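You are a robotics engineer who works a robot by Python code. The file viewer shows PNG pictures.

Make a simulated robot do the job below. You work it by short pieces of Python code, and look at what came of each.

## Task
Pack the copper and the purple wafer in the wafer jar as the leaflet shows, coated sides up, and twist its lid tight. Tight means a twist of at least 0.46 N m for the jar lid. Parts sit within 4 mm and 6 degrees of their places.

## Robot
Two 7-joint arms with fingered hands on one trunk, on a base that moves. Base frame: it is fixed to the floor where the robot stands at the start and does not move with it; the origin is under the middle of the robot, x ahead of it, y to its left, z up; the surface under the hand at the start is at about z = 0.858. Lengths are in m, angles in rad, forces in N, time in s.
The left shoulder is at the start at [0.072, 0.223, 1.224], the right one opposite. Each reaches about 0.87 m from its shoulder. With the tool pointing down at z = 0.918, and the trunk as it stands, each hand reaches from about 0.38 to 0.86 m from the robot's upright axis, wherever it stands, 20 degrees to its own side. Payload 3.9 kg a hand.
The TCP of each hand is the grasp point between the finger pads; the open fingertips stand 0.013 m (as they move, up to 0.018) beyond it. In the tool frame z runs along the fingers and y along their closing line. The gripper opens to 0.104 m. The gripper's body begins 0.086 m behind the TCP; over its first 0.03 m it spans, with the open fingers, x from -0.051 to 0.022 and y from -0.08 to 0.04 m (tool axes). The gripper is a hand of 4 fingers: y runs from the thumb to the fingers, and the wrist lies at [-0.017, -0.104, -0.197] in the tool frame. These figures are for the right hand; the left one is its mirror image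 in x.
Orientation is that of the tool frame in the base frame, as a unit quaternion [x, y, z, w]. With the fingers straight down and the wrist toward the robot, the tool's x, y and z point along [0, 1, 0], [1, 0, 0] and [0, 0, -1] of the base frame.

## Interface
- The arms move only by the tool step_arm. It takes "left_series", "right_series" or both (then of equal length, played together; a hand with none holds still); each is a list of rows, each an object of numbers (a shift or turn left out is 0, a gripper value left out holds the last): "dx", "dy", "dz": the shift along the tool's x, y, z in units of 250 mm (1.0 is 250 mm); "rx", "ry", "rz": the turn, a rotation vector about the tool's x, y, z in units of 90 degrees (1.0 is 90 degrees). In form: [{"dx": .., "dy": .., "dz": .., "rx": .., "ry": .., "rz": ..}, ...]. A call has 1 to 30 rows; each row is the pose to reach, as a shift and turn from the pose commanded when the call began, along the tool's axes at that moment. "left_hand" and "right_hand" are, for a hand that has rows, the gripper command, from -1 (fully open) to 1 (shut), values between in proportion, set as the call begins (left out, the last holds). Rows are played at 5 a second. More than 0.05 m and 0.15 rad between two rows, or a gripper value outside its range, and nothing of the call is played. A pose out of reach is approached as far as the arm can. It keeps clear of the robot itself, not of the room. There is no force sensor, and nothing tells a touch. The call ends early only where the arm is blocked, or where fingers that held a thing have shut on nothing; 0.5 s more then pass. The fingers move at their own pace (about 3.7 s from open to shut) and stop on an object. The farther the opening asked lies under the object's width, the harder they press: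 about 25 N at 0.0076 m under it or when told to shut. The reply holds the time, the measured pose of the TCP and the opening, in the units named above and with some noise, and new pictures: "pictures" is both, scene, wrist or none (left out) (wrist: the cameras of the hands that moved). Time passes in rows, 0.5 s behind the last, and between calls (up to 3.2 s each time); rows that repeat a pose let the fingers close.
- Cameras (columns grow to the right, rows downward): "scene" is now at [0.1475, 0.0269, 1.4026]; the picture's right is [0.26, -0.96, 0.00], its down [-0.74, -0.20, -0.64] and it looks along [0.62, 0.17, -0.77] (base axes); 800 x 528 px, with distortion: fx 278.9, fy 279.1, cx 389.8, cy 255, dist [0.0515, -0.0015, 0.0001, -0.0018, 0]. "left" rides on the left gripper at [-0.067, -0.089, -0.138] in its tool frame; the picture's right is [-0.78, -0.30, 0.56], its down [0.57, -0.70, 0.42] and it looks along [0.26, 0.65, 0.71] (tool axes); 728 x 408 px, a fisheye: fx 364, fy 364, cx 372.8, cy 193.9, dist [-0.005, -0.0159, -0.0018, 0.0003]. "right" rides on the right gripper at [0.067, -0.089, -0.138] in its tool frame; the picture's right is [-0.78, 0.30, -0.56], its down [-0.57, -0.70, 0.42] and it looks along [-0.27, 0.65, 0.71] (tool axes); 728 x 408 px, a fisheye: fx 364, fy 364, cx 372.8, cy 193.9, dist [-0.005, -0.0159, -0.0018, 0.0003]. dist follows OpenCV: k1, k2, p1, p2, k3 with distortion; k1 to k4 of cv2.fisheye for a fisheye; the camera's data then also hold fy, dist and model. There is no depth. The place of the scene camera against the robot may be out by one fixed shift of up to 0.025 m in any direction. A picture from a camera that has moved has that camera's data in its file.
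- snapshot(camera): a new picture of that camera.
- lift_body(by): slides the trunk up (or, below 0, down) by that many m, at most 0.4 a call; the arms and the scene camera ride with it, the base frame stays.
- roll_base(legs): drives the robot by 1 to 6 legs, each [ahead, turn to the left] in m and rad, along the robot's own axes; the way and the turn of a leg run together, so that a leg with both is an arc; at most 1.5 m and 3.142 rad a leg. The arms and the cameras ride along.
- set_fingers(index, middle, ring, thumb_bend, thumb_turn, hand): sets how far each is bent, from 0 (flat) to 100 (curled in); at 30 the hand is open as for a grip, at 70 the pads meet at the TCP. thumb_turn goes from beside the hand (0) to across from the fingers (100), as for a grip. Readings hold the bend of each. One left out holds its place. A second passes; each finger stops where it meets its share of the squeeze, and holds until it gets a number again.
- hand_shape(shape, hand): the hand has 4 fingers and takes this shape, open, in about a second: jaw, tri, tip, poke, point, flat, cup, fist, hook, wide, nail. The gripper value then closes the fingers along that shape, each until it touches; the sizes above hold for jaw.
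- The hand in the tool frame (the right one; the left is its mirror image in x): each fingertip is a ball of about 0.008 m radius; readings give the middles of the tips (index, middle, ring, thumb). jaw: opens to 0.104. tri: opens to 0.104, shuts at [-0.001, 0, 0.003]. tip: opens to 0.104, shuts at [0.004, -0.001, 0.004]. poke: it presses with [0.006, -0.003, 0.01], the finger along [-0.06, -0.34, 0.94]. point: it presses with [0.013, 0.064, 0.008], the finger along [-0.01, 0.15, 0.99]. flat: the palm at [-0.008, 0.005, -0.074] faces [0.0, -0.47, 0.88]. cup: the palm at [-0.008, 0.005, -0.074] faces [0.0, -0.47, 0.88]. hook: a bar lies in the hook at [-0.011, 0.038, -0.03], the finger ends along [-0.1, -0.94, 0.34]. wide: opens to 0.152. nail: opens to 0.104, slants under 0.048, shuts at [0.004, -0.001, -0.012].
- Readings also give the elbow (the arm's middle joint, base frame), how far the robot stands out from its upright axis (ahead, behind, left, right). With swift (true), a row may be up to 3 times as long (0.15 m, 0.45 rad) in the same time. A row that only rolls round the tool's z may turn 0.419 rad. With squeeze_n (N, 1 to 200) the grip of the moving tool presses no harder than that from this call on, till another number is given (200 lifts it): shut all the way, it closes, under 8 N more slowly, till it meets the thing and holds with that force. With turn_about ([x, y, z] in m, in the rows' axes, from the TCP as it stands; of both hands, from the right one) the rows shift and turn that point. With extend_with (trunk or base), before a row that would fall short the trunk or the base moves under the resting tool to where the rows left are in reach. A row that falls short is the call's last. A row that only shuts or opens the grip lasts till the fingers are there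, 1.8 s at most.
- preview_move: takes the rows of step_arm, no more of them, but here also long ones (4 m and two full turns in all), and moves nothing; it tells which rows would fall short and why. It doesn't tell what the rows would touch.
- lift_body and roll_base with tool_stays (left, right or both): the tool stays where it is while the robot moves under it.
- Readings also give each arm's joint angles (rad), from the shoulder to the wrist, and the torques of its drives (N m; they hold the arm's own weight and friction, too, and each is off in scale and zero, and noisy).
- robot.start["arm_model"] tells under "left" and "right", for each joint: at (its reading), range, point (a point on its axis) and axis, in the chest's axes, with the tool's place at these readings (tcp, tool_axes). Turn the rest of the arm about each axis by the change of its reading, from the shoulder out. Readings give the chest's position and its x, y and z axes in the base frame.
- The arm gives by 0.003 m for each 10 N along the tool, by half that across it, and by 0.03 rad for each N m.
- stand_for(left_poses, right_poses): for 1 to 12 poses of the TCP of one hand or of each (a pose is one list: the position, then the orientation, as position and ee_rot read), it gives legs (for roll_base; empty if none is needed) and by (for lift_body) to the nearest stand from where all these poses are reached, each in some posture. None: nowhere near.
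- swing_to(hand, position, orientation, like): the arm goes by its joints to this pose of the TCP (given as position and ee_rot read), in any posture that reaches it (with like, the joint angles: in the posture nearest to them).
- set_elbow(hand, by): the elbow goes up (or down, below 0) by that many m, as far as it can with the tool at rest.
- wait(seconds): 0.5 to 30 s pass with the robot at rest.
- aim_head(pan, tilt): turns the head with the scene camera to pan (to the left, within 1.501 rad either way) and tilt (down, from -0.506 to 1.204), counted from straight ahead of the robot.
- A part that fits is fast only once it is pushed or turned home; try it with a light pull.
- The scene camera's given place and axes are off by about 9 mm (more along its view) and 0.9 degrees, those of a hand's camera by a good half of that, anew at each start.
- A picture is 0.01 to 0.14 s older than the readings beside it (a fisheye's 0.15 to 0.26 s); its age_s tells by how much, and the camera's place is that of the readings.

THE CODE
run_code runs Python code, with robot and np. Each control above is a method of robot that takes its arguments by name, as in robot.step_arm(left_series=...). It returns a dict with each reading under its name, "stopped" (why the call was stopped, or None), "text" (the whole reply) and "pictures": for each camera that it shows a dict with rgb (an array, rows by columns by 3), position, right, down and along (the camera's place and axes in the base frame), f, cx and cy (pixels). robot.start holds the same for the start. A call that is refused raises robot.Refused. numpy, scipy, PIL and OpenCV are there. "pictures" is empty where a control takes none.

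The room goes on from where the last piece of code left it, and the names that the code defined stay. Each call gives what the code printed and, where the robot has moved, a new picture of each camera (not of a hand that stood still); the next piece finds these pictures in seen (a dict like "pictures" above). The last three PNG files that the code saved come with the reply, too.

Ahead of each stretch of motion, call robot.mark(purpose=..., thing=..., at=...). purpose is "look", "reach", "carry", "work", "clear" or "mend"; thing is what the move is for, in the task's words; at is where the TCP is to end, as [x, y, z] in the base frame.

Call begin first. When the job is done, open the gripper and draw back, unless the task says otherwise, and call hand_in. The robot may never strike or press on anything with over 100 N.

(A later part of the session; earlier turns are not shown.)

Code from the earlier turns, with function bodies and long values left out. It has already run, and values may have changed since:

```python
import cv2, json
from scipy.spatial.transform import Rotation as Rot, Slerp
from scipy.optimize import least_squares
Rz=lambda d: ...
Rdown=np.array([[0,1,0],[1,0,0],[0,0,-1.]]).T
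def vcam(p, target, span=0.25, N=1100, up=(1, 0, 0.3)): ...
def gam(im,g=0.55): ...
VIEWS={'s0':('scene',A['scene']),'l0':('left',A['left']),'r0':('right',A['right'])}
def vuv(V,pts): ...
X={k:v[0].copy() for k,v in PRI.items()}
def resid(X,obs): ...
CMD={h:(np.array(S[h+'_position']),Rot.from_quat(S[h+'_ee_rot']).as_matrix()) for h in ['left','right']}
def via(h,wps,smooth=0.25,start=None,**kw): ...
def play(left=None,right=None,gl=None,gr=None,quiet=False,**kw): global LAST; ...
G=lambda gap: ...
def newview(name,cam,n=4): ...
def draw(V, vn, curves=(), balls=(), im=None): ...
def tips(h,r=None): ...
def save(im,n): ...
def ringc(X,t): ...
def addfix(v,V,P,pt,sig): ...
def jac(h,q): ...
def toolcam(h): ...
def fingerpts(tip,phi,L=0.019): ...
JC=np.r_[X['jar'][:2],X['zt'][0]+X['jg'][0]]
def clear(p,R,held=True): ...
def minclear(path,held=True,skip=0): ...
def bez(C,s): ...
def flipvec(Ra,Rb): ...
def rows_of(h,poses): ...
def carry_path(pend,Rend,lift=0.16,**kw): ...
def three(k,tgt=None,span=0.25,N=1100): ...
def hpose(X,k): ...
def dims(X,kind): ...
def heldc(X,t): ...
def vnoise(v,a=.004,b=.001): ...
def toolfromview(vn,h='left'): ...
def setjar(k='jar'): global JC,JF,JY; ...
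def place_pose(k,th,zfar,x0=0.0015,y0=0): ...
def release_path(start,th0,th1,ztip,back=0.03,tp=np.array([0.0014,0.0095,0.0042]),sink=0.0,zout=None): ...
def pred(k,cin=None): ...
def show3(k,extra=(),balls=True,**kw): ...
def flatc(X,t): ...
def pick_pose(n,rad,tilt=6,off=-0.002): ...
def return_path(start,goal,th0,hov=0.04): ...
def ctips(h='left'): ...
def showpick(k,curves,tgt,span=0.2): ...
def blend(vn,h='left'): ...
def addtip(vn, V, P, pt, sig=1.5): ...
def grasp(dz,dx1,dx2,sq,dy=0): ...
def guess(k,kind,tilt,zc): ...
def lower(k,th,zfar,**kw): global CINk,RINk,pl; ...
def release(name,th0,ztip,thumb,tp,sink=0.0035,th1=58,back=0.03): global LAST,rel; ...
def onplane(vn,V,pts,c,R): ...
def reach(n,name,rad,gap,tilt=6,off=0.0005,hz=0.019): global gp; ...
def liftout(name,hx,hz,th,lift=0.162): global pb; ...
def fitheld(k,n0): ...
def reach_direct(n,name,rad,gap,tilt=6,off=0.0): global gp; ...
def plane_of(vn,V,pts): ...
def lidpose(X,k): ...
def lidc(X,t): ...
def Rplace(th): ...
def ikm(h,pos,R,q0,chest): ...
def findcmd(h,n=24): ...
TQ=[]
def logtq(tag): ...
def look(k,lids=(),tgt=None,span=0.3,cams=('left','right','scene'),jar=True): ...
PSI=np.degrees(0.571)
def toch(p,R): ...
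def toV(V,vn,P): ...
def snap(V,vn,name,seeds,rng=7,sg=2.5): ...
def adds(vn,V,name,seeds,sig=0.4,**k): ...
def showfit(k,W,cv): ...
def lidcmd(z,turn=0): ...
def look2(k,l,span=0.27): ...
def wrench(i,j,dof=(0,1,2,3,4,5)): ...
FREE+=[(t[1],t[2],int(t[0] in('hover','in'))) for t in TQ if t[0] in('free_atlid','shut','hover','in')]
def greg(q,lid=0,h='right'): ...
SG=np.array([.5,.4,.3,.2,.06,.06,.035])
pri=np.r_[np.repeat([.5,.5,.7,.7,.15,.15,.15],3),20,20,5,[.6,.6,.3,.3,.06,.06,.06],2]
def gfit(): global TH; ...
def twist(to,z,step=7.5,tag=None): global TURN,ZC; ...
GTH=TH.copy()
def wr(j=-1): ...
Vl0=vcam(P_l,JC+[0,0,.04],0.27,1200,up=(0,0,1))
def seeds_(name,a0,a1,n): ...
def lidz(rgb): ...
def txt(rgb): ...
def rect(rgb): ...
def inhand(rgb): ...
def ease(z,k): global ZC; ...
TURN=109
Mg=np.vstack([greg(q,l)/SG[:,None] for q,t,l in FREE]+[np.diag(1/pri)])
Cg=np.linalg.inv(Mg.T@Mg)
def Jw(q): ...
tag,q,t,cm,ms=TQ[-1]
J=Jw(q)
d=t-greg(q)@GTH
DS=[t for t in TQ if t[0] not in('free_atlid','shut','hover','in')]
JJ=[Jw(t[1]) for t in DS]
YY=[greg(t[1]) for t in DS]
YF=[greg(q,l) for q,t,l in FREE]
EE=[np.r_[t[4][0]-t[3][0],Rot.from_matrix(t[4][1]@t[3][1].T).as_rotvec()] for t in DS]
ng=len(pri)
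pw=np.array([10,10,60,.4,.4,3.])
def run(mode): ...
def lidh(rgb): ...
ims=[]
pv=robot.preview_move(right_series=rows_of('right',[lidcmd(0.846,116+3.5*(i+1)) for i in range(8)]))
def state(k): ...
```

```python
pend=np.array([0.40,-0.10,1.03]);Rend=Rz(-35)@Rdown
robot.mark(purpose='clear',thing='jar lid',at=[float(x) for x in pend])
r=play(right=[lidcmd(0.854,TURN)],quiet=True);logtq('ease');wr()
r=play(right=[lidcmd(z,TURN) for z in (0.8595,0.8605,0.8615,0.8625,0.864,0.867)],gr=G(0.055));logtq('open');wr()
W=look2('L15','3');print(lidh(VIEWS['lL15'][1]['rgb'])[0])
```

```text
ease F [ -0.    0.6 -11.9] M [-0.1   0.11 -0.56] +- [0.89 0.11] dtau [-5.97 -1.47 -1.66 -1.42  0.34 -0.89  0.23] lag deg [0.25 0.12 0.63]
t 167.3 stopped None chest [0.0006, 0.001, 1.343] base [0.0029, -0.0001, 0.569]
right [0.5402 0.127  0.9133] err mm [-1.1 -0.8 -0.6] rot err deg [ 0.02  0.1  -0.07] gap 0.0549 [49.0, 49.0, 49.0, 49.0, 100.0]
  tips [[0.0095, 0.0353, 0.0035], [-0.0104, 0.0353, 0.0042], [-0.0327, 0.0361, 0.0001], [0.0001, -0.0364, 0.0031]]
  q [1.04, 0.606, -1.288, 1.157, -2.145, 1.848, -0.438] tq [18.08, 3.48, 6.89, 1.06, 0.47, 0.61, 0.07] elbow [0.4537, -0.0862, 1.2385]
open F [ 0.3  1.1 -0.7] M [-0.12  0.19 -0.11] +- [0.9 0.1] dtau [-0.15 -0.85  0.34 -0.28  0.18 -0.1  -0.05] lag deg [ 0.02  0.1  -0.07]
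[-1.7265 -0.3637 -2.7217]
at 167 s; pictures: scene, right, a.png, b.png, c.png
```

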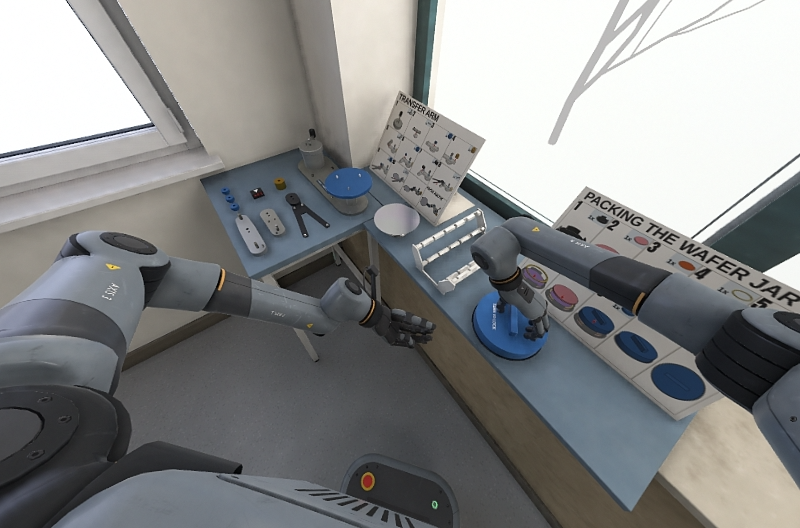

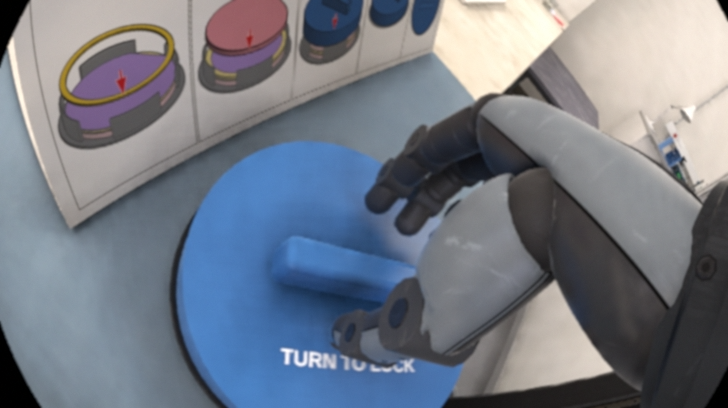

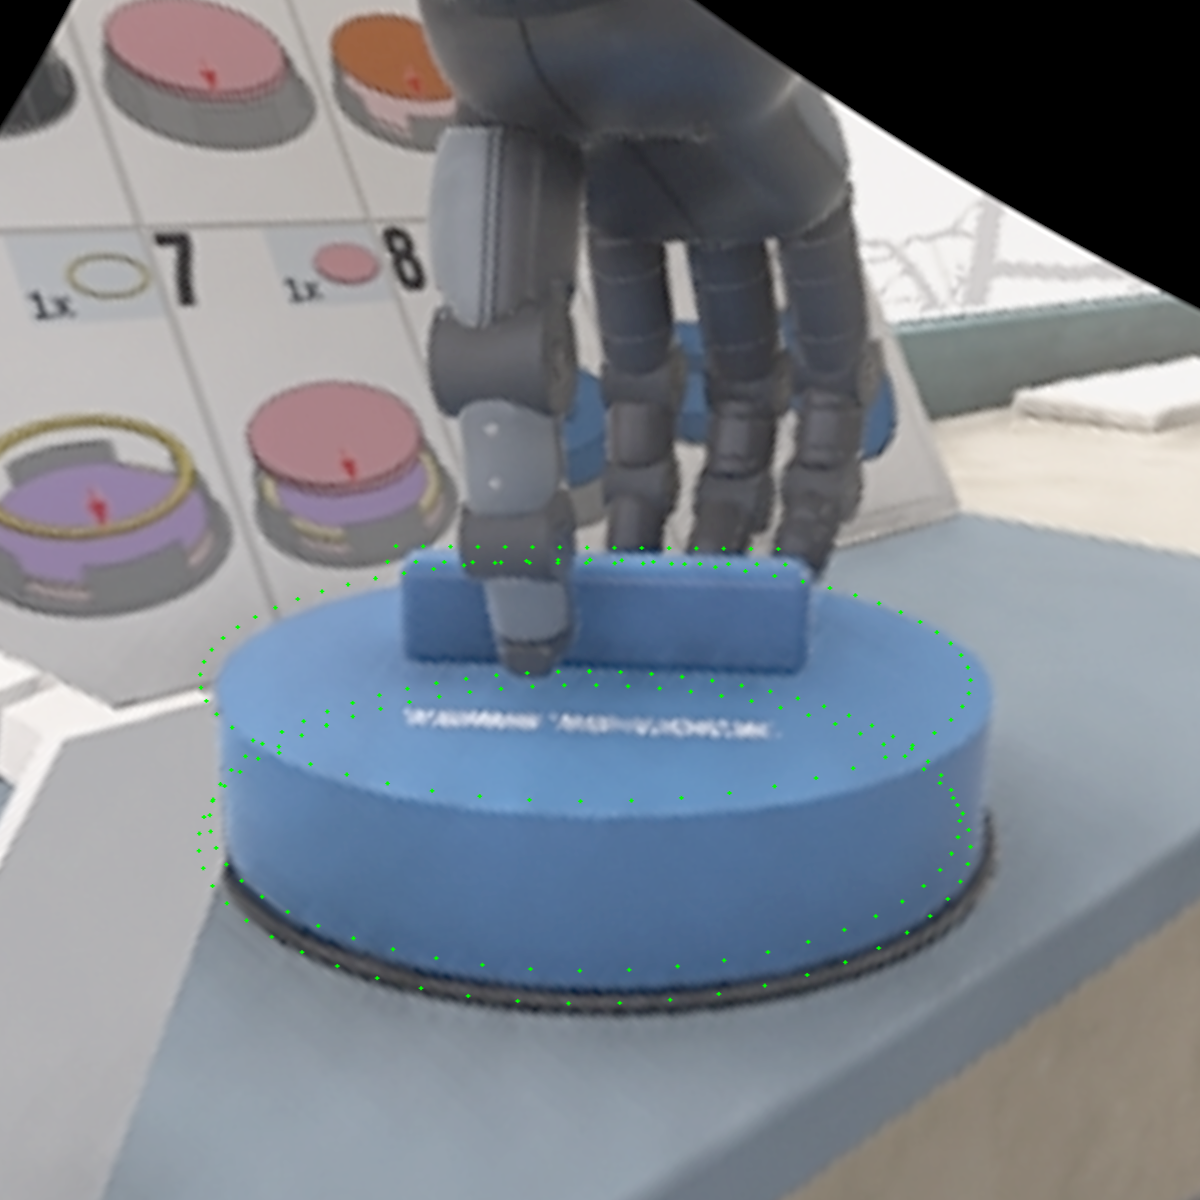

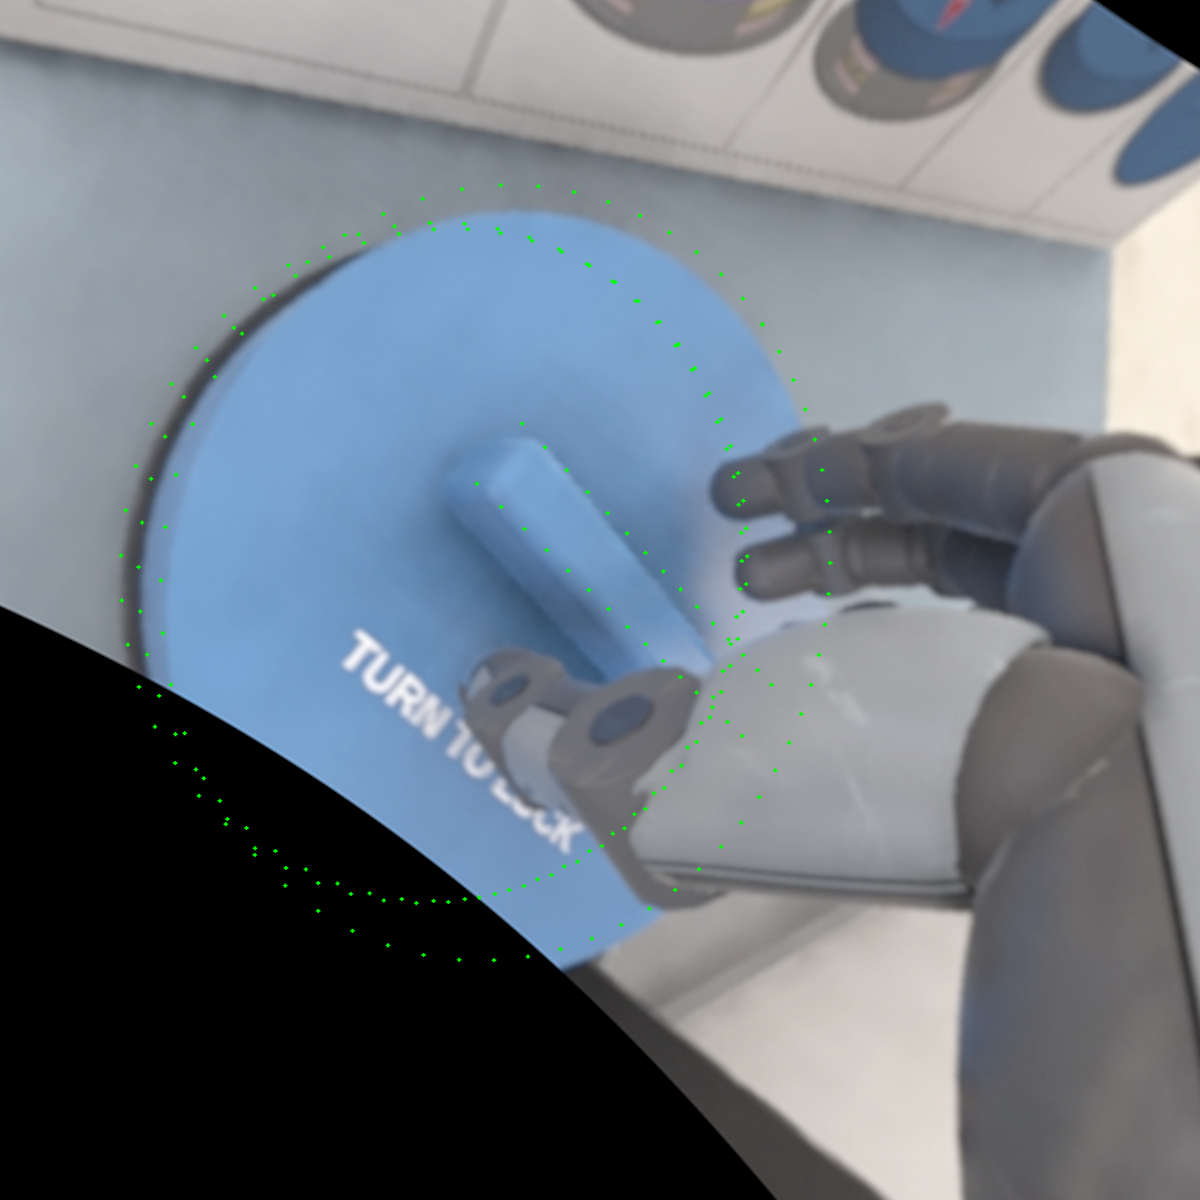

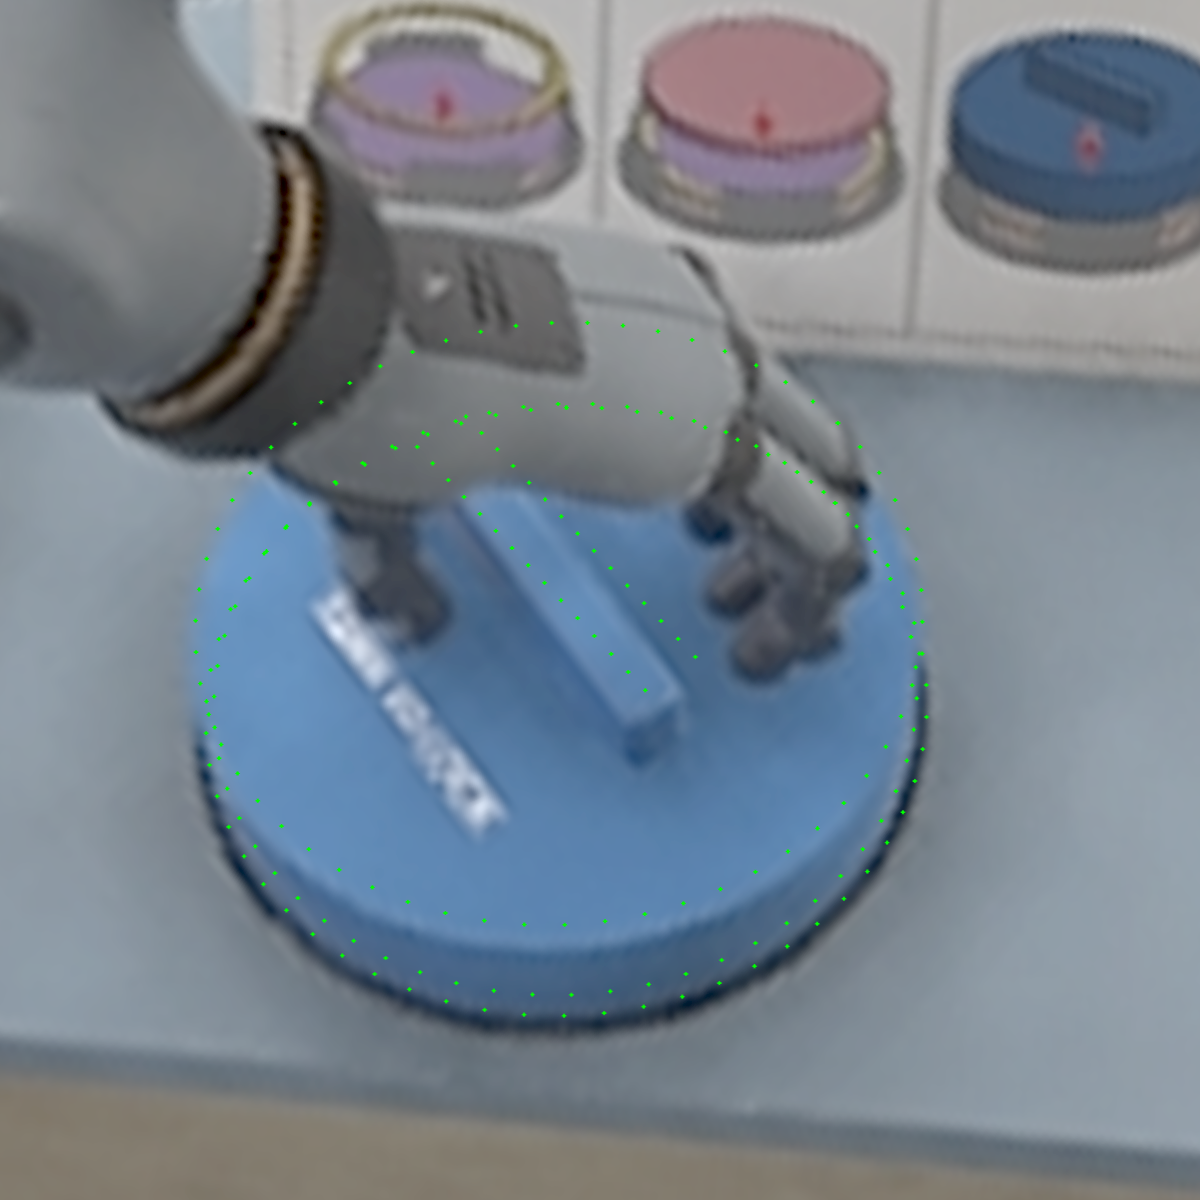

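```python
p_,R_=CMD['right']
path=via('right',[(p_+[0,0,0.07],R_),(pend,Rend)],v=0.035,w=0.13,ramp=3)
pv=robot.preview_move(right_series=rows_of('right',path));print(pv['text'])
if 'every row is in reach' in pv['text']:
    robot.mark(purpose='clear',thing='jar lid',at=[float(x) for x in pend])
    r=play(right=path,gr=-1)
    for c,n in zip(['left','right','scene'],'abc'):
        p=newview(c[0]+'end',c)
        if c=='left': save(gam(vcam(p,JC+[0,0,.03],0.27,1100,up=(0,0,1))['rgb'],.6),n)
        else: save(cv2.resize(gam(p['rgb'],.8),None,fx=2,fy=2,interpolation=cv2.INTER_CUBIC),n)
    DS=[t for t in TQ if t[0] not in('free_atlid','shut','hover','in','open')];FREE.append((TQ[-1][1],TQ[-1][2],0))
    JJ=[Jw(t[1]) for t in DS];YY=[greg(t[1]) for t in DS];YF=[greg(q,l) for q,t,l in FREE]
    EE=[np.r_[t[4][0]-t[3][0],Rot.from_matrix(t[4][1]@t[3][1].T).as_rotvec()] for t in DS]
    run('cart')
```

```text
right hand would fall short: row 12 (row 12: joint 3, 4 at its end (1 is at the shoulder); short by 0.013 m and 0.035 rad; another posture of the arm reaches the last pose; with extend_with the robot looks for a place from which the rows are in reach)
right fingertips at the last pose, as now bent (base frame): [[0.434, -0.112, 1.026], [0.422, -0.129, 1.026], [0.411, -0.148, 1.03], [0.37, -0.079, 1.027]]
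at 167 s; pictures: scene
```

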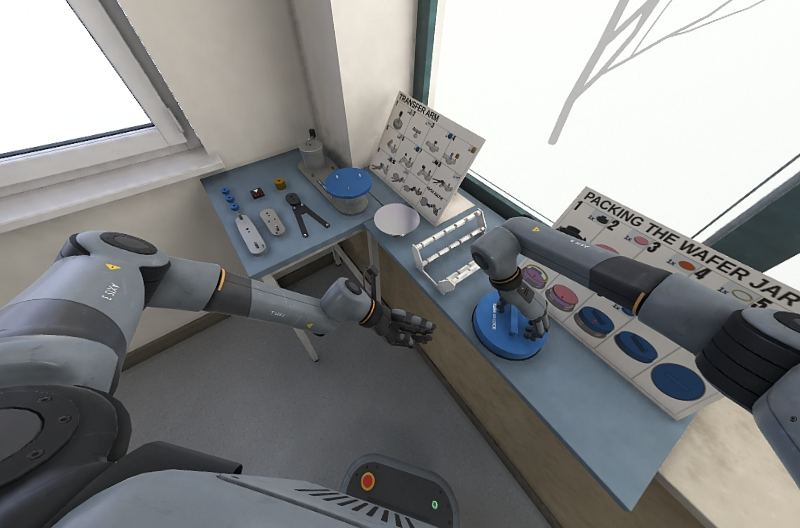

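```python
pend=np.array([0.48,-0.04,1.02]);Rend=Rz(-60)@Rdown
path=via('right',[(p_+[0,0,0.07],R_),(pend,Rend)],v=0.035,w=0.13,ramp=3)
pv=robot.preview_move(right_series=rows_of('right',path));print(pv['text'])
if 'every row is in reach' in pv['text']:
    robot.mark(purpose='clear',thing='jar lid',at=[float(x) for x in pend])
    r=play(right=path,gr=-1)
    for c,n in zip(['left','right','scene'],'abc'):
        p=newview(c[0]+'end',c)
        if c=='left': save(gam(vcam(p,JC+[0,0,.03],0.27,1100,up=(0,0,1))['rgb'],.6),n)
        else: save(cv2.resize(gam(p['rgb'],.8),None,fx=2,fy=2,interpolation=cv2.INTER_CUBIC),n)
    DS=[t for t in TQ if t[0] not in('free_atlid','shut','hover','in','open')];FREE.append((TQ[-1][1],TQ[-1][2],0))
    JJ=[Jw(t[1]) for t in DS];YY=[greg(t[1]) for t in DS];YF=[greg(q,l) for q,t,l in FREE]
    EE=[np.r_[t[4][0]-t[3][0],Rot.from_matrix(t[4][1]@t[3][1].T).as_rotvec()] for t in DS]
    run('cart')
```

```text
every row is in reach
right fingertips at the last pose, as now bent (base frame): [[0.506, -0.065, 1.016], [0.488, -0.076, 1.016], [0.469, -0.088, 1.02], [0.462, -0.009, 1.017]]
t 169.6 stopped None chest [0.0006, 0.0009, 1.3429] base [0.0029, -0.0001, 0.569]
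right [ 0.4796 -0.0395  1.0181] err mm [-0.4  0.5 -1.9] rot err deg [-0.05 -0.25  0.02] gap 0.1034 [30.0, 30.0, 30.0, 30.0, 97.0]
  tips [[0.0122, 0.0588, 0.003], [-0.0103, 0.0601, 0.0038], [-0.0354, 0.0598, 0.0007], [0.0006, -0.0597, 0.0013]]
  q [1.244, 1.37, -1.583, 2.142, -2.002, 1.728, -0.431] tq [12.49, 4.33, 6.89, 0.12, 0.55, 0.75, 0.09] elbow [0.4582, -0.2588, 1.3765]
cart chi2 134.3 dof 251 scales [1.11 0.97 1.   1.02 1.06 1.01 1.  ] k [1.3  1.05 0.91 1.   1.   1.   1.  ]
   seat [-0.6 -1.1  4.2] [ 0.12 -0.11 -0.01] +- 0.06
   press [-1.  -0.7 -2.9] [ 0.08 -0.09 -0.04] +- 0.06
   turn30 [ 0.3 -0.4 -5.6] [-0.11 -0.02 -0.14] +- 0.06
   turn45 [ 0.9  1.5 -9. ] [-0.2   0.14 -0.17] +- 0.06
   turn60 [  0.4   1.3 -10.6] [-0.18  0.16 -0.15] +- 0.06
   turn80 [ -0.   -0.  -13.8] [-0.08  0.11 -0.42] +- 0.07
   turn87 [ -1.2   0.9 -18.4] [-0.05  0.17 -0.44] +- 0.07
   turn94 [ -4.4   0.2 -20.7] [ 0.1   0.2  -0.52] +- 0.07
   turn101 [ -5.    1.5 -22.9] [ 0.12  0.12 -0.62] +- 0.07
   E1 [ -3.2   0.8 -16.1] [ 0.06  0.04 -0.51] +- 0.07
   E2 [-0.5 -0.  -9.1] [ 0.09  0.07 -0.4 ] +- 0.07
   turn109 [ -3.8   3.2 -27.8] [ 0.05  0.01 -0.71] +- 0.07
   turn116 [ -4.2   2.5 -25.7] [ 0.11 -0.01 -0.65] +- 0.07
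   turn123 [ -3.3   3.2 -25.9] [ 0.03 -0.18 -0.78] +- 0.07
   ease [ -0.5   0.4 -11.7] [-0.15 -0.12 -0.44] +- 0.06
at 170 s; pictures: scene, right, a.png, b.png, c.png
```

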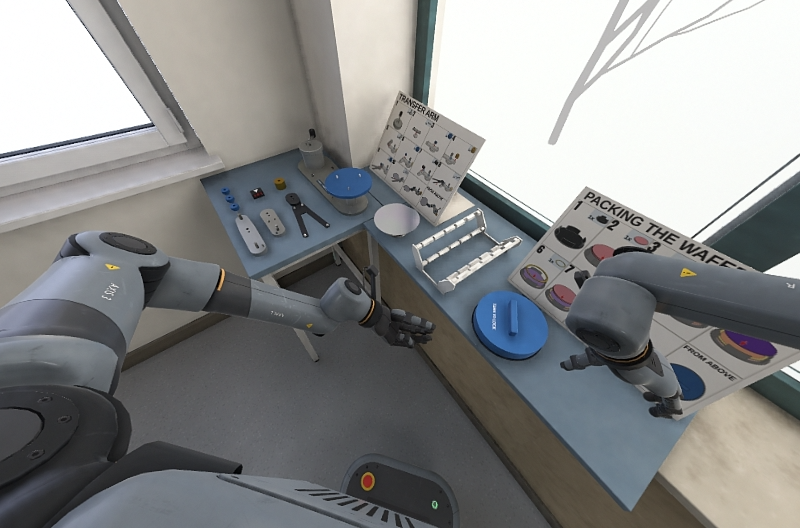

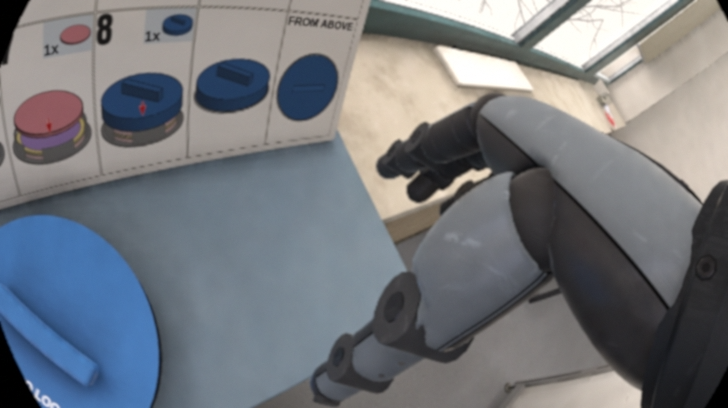

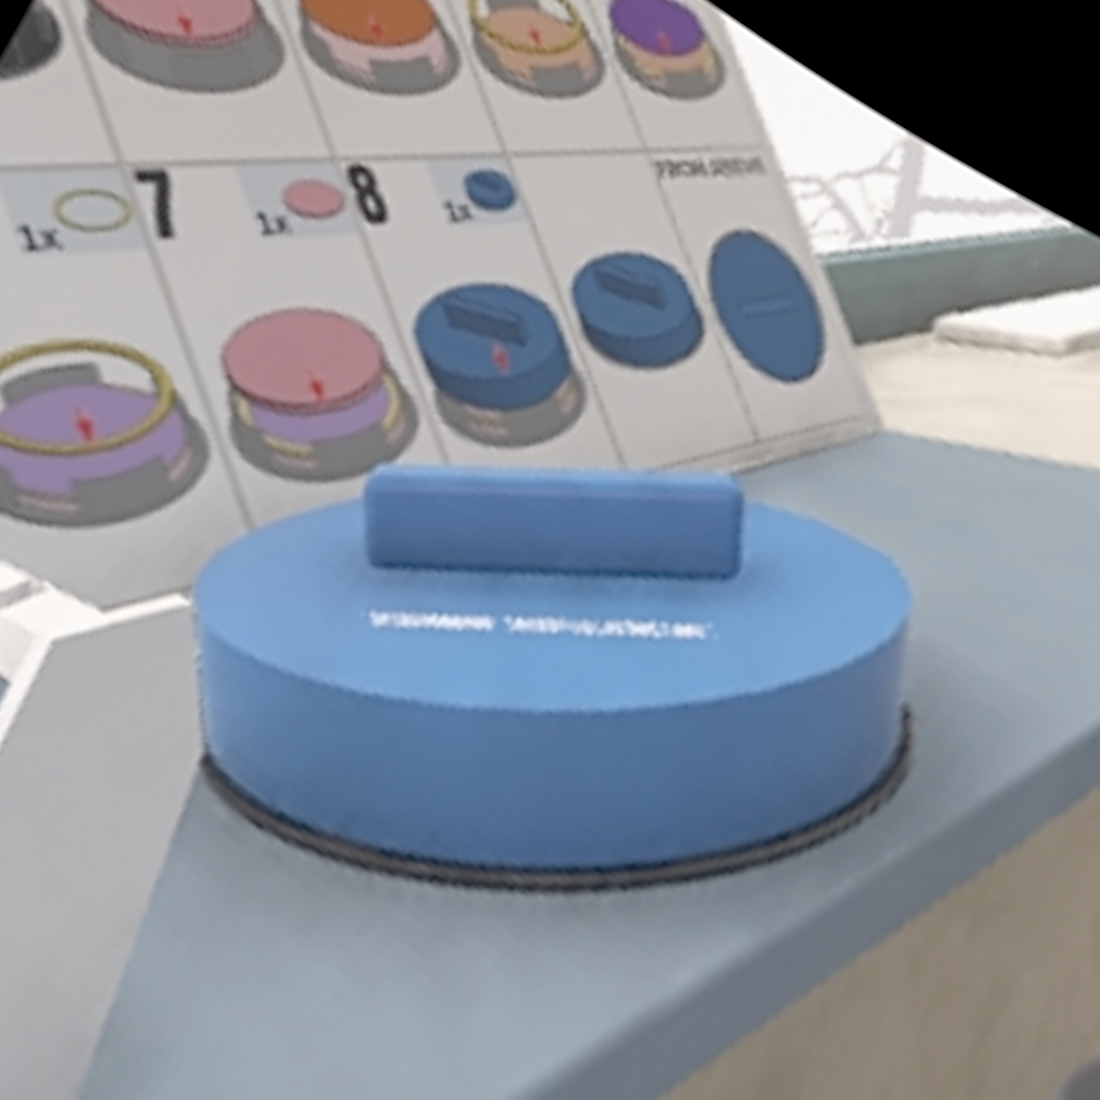

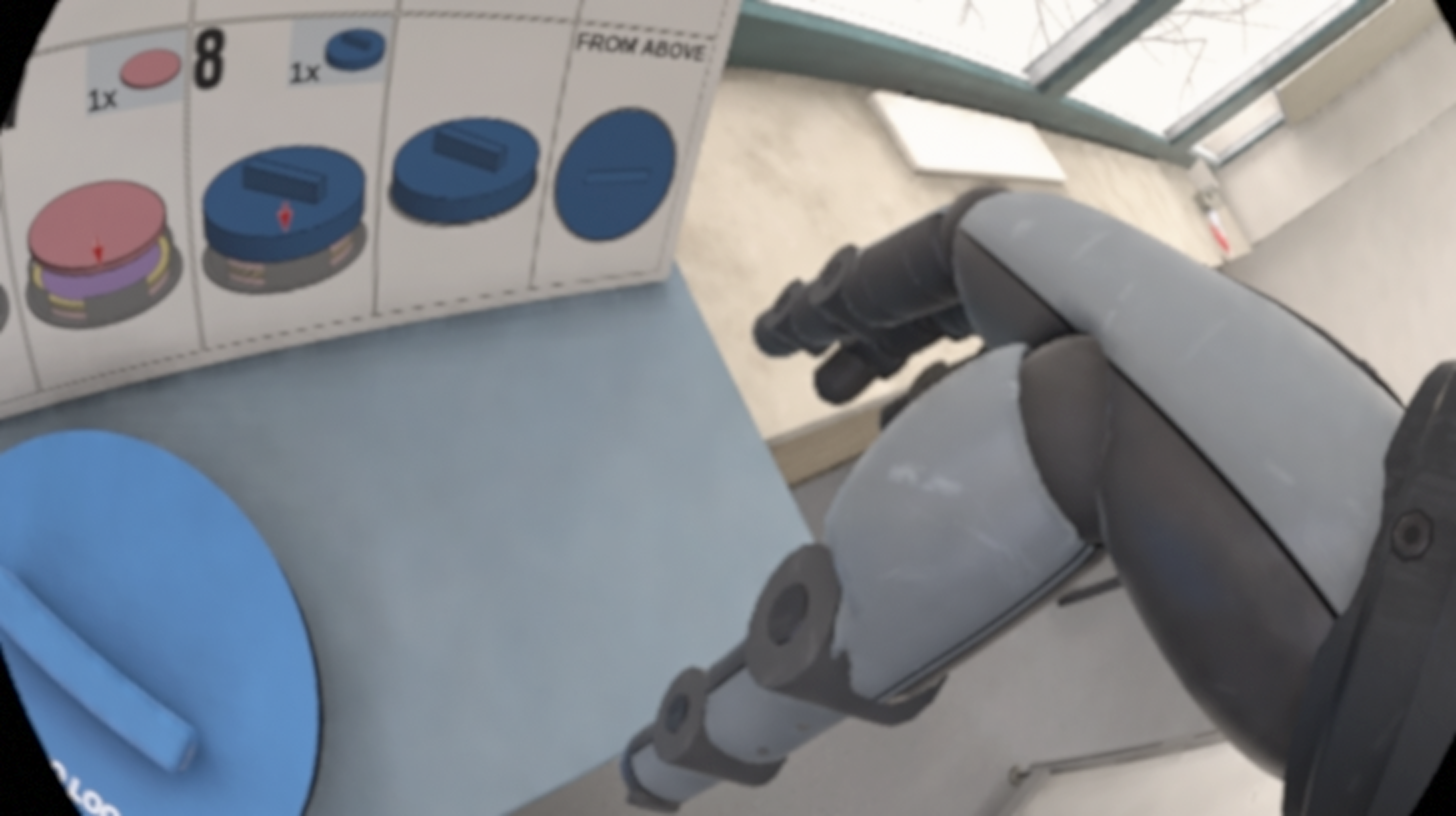

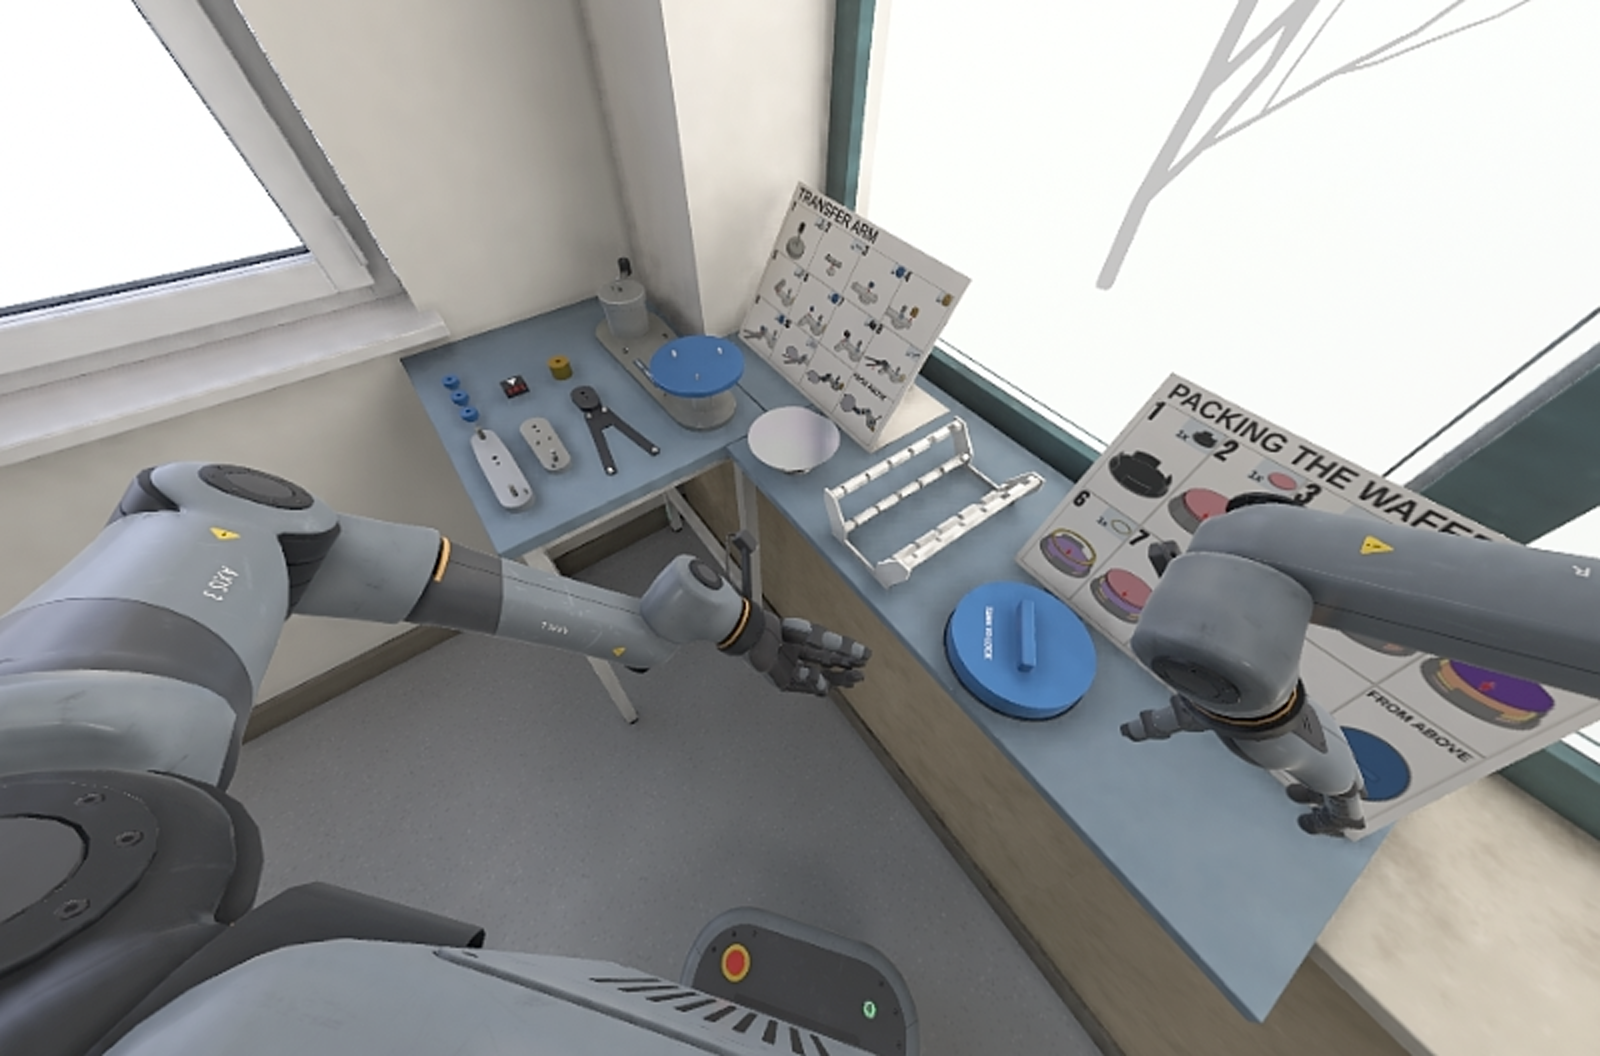

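Request:
hand_in()

```text
Handed in.
```

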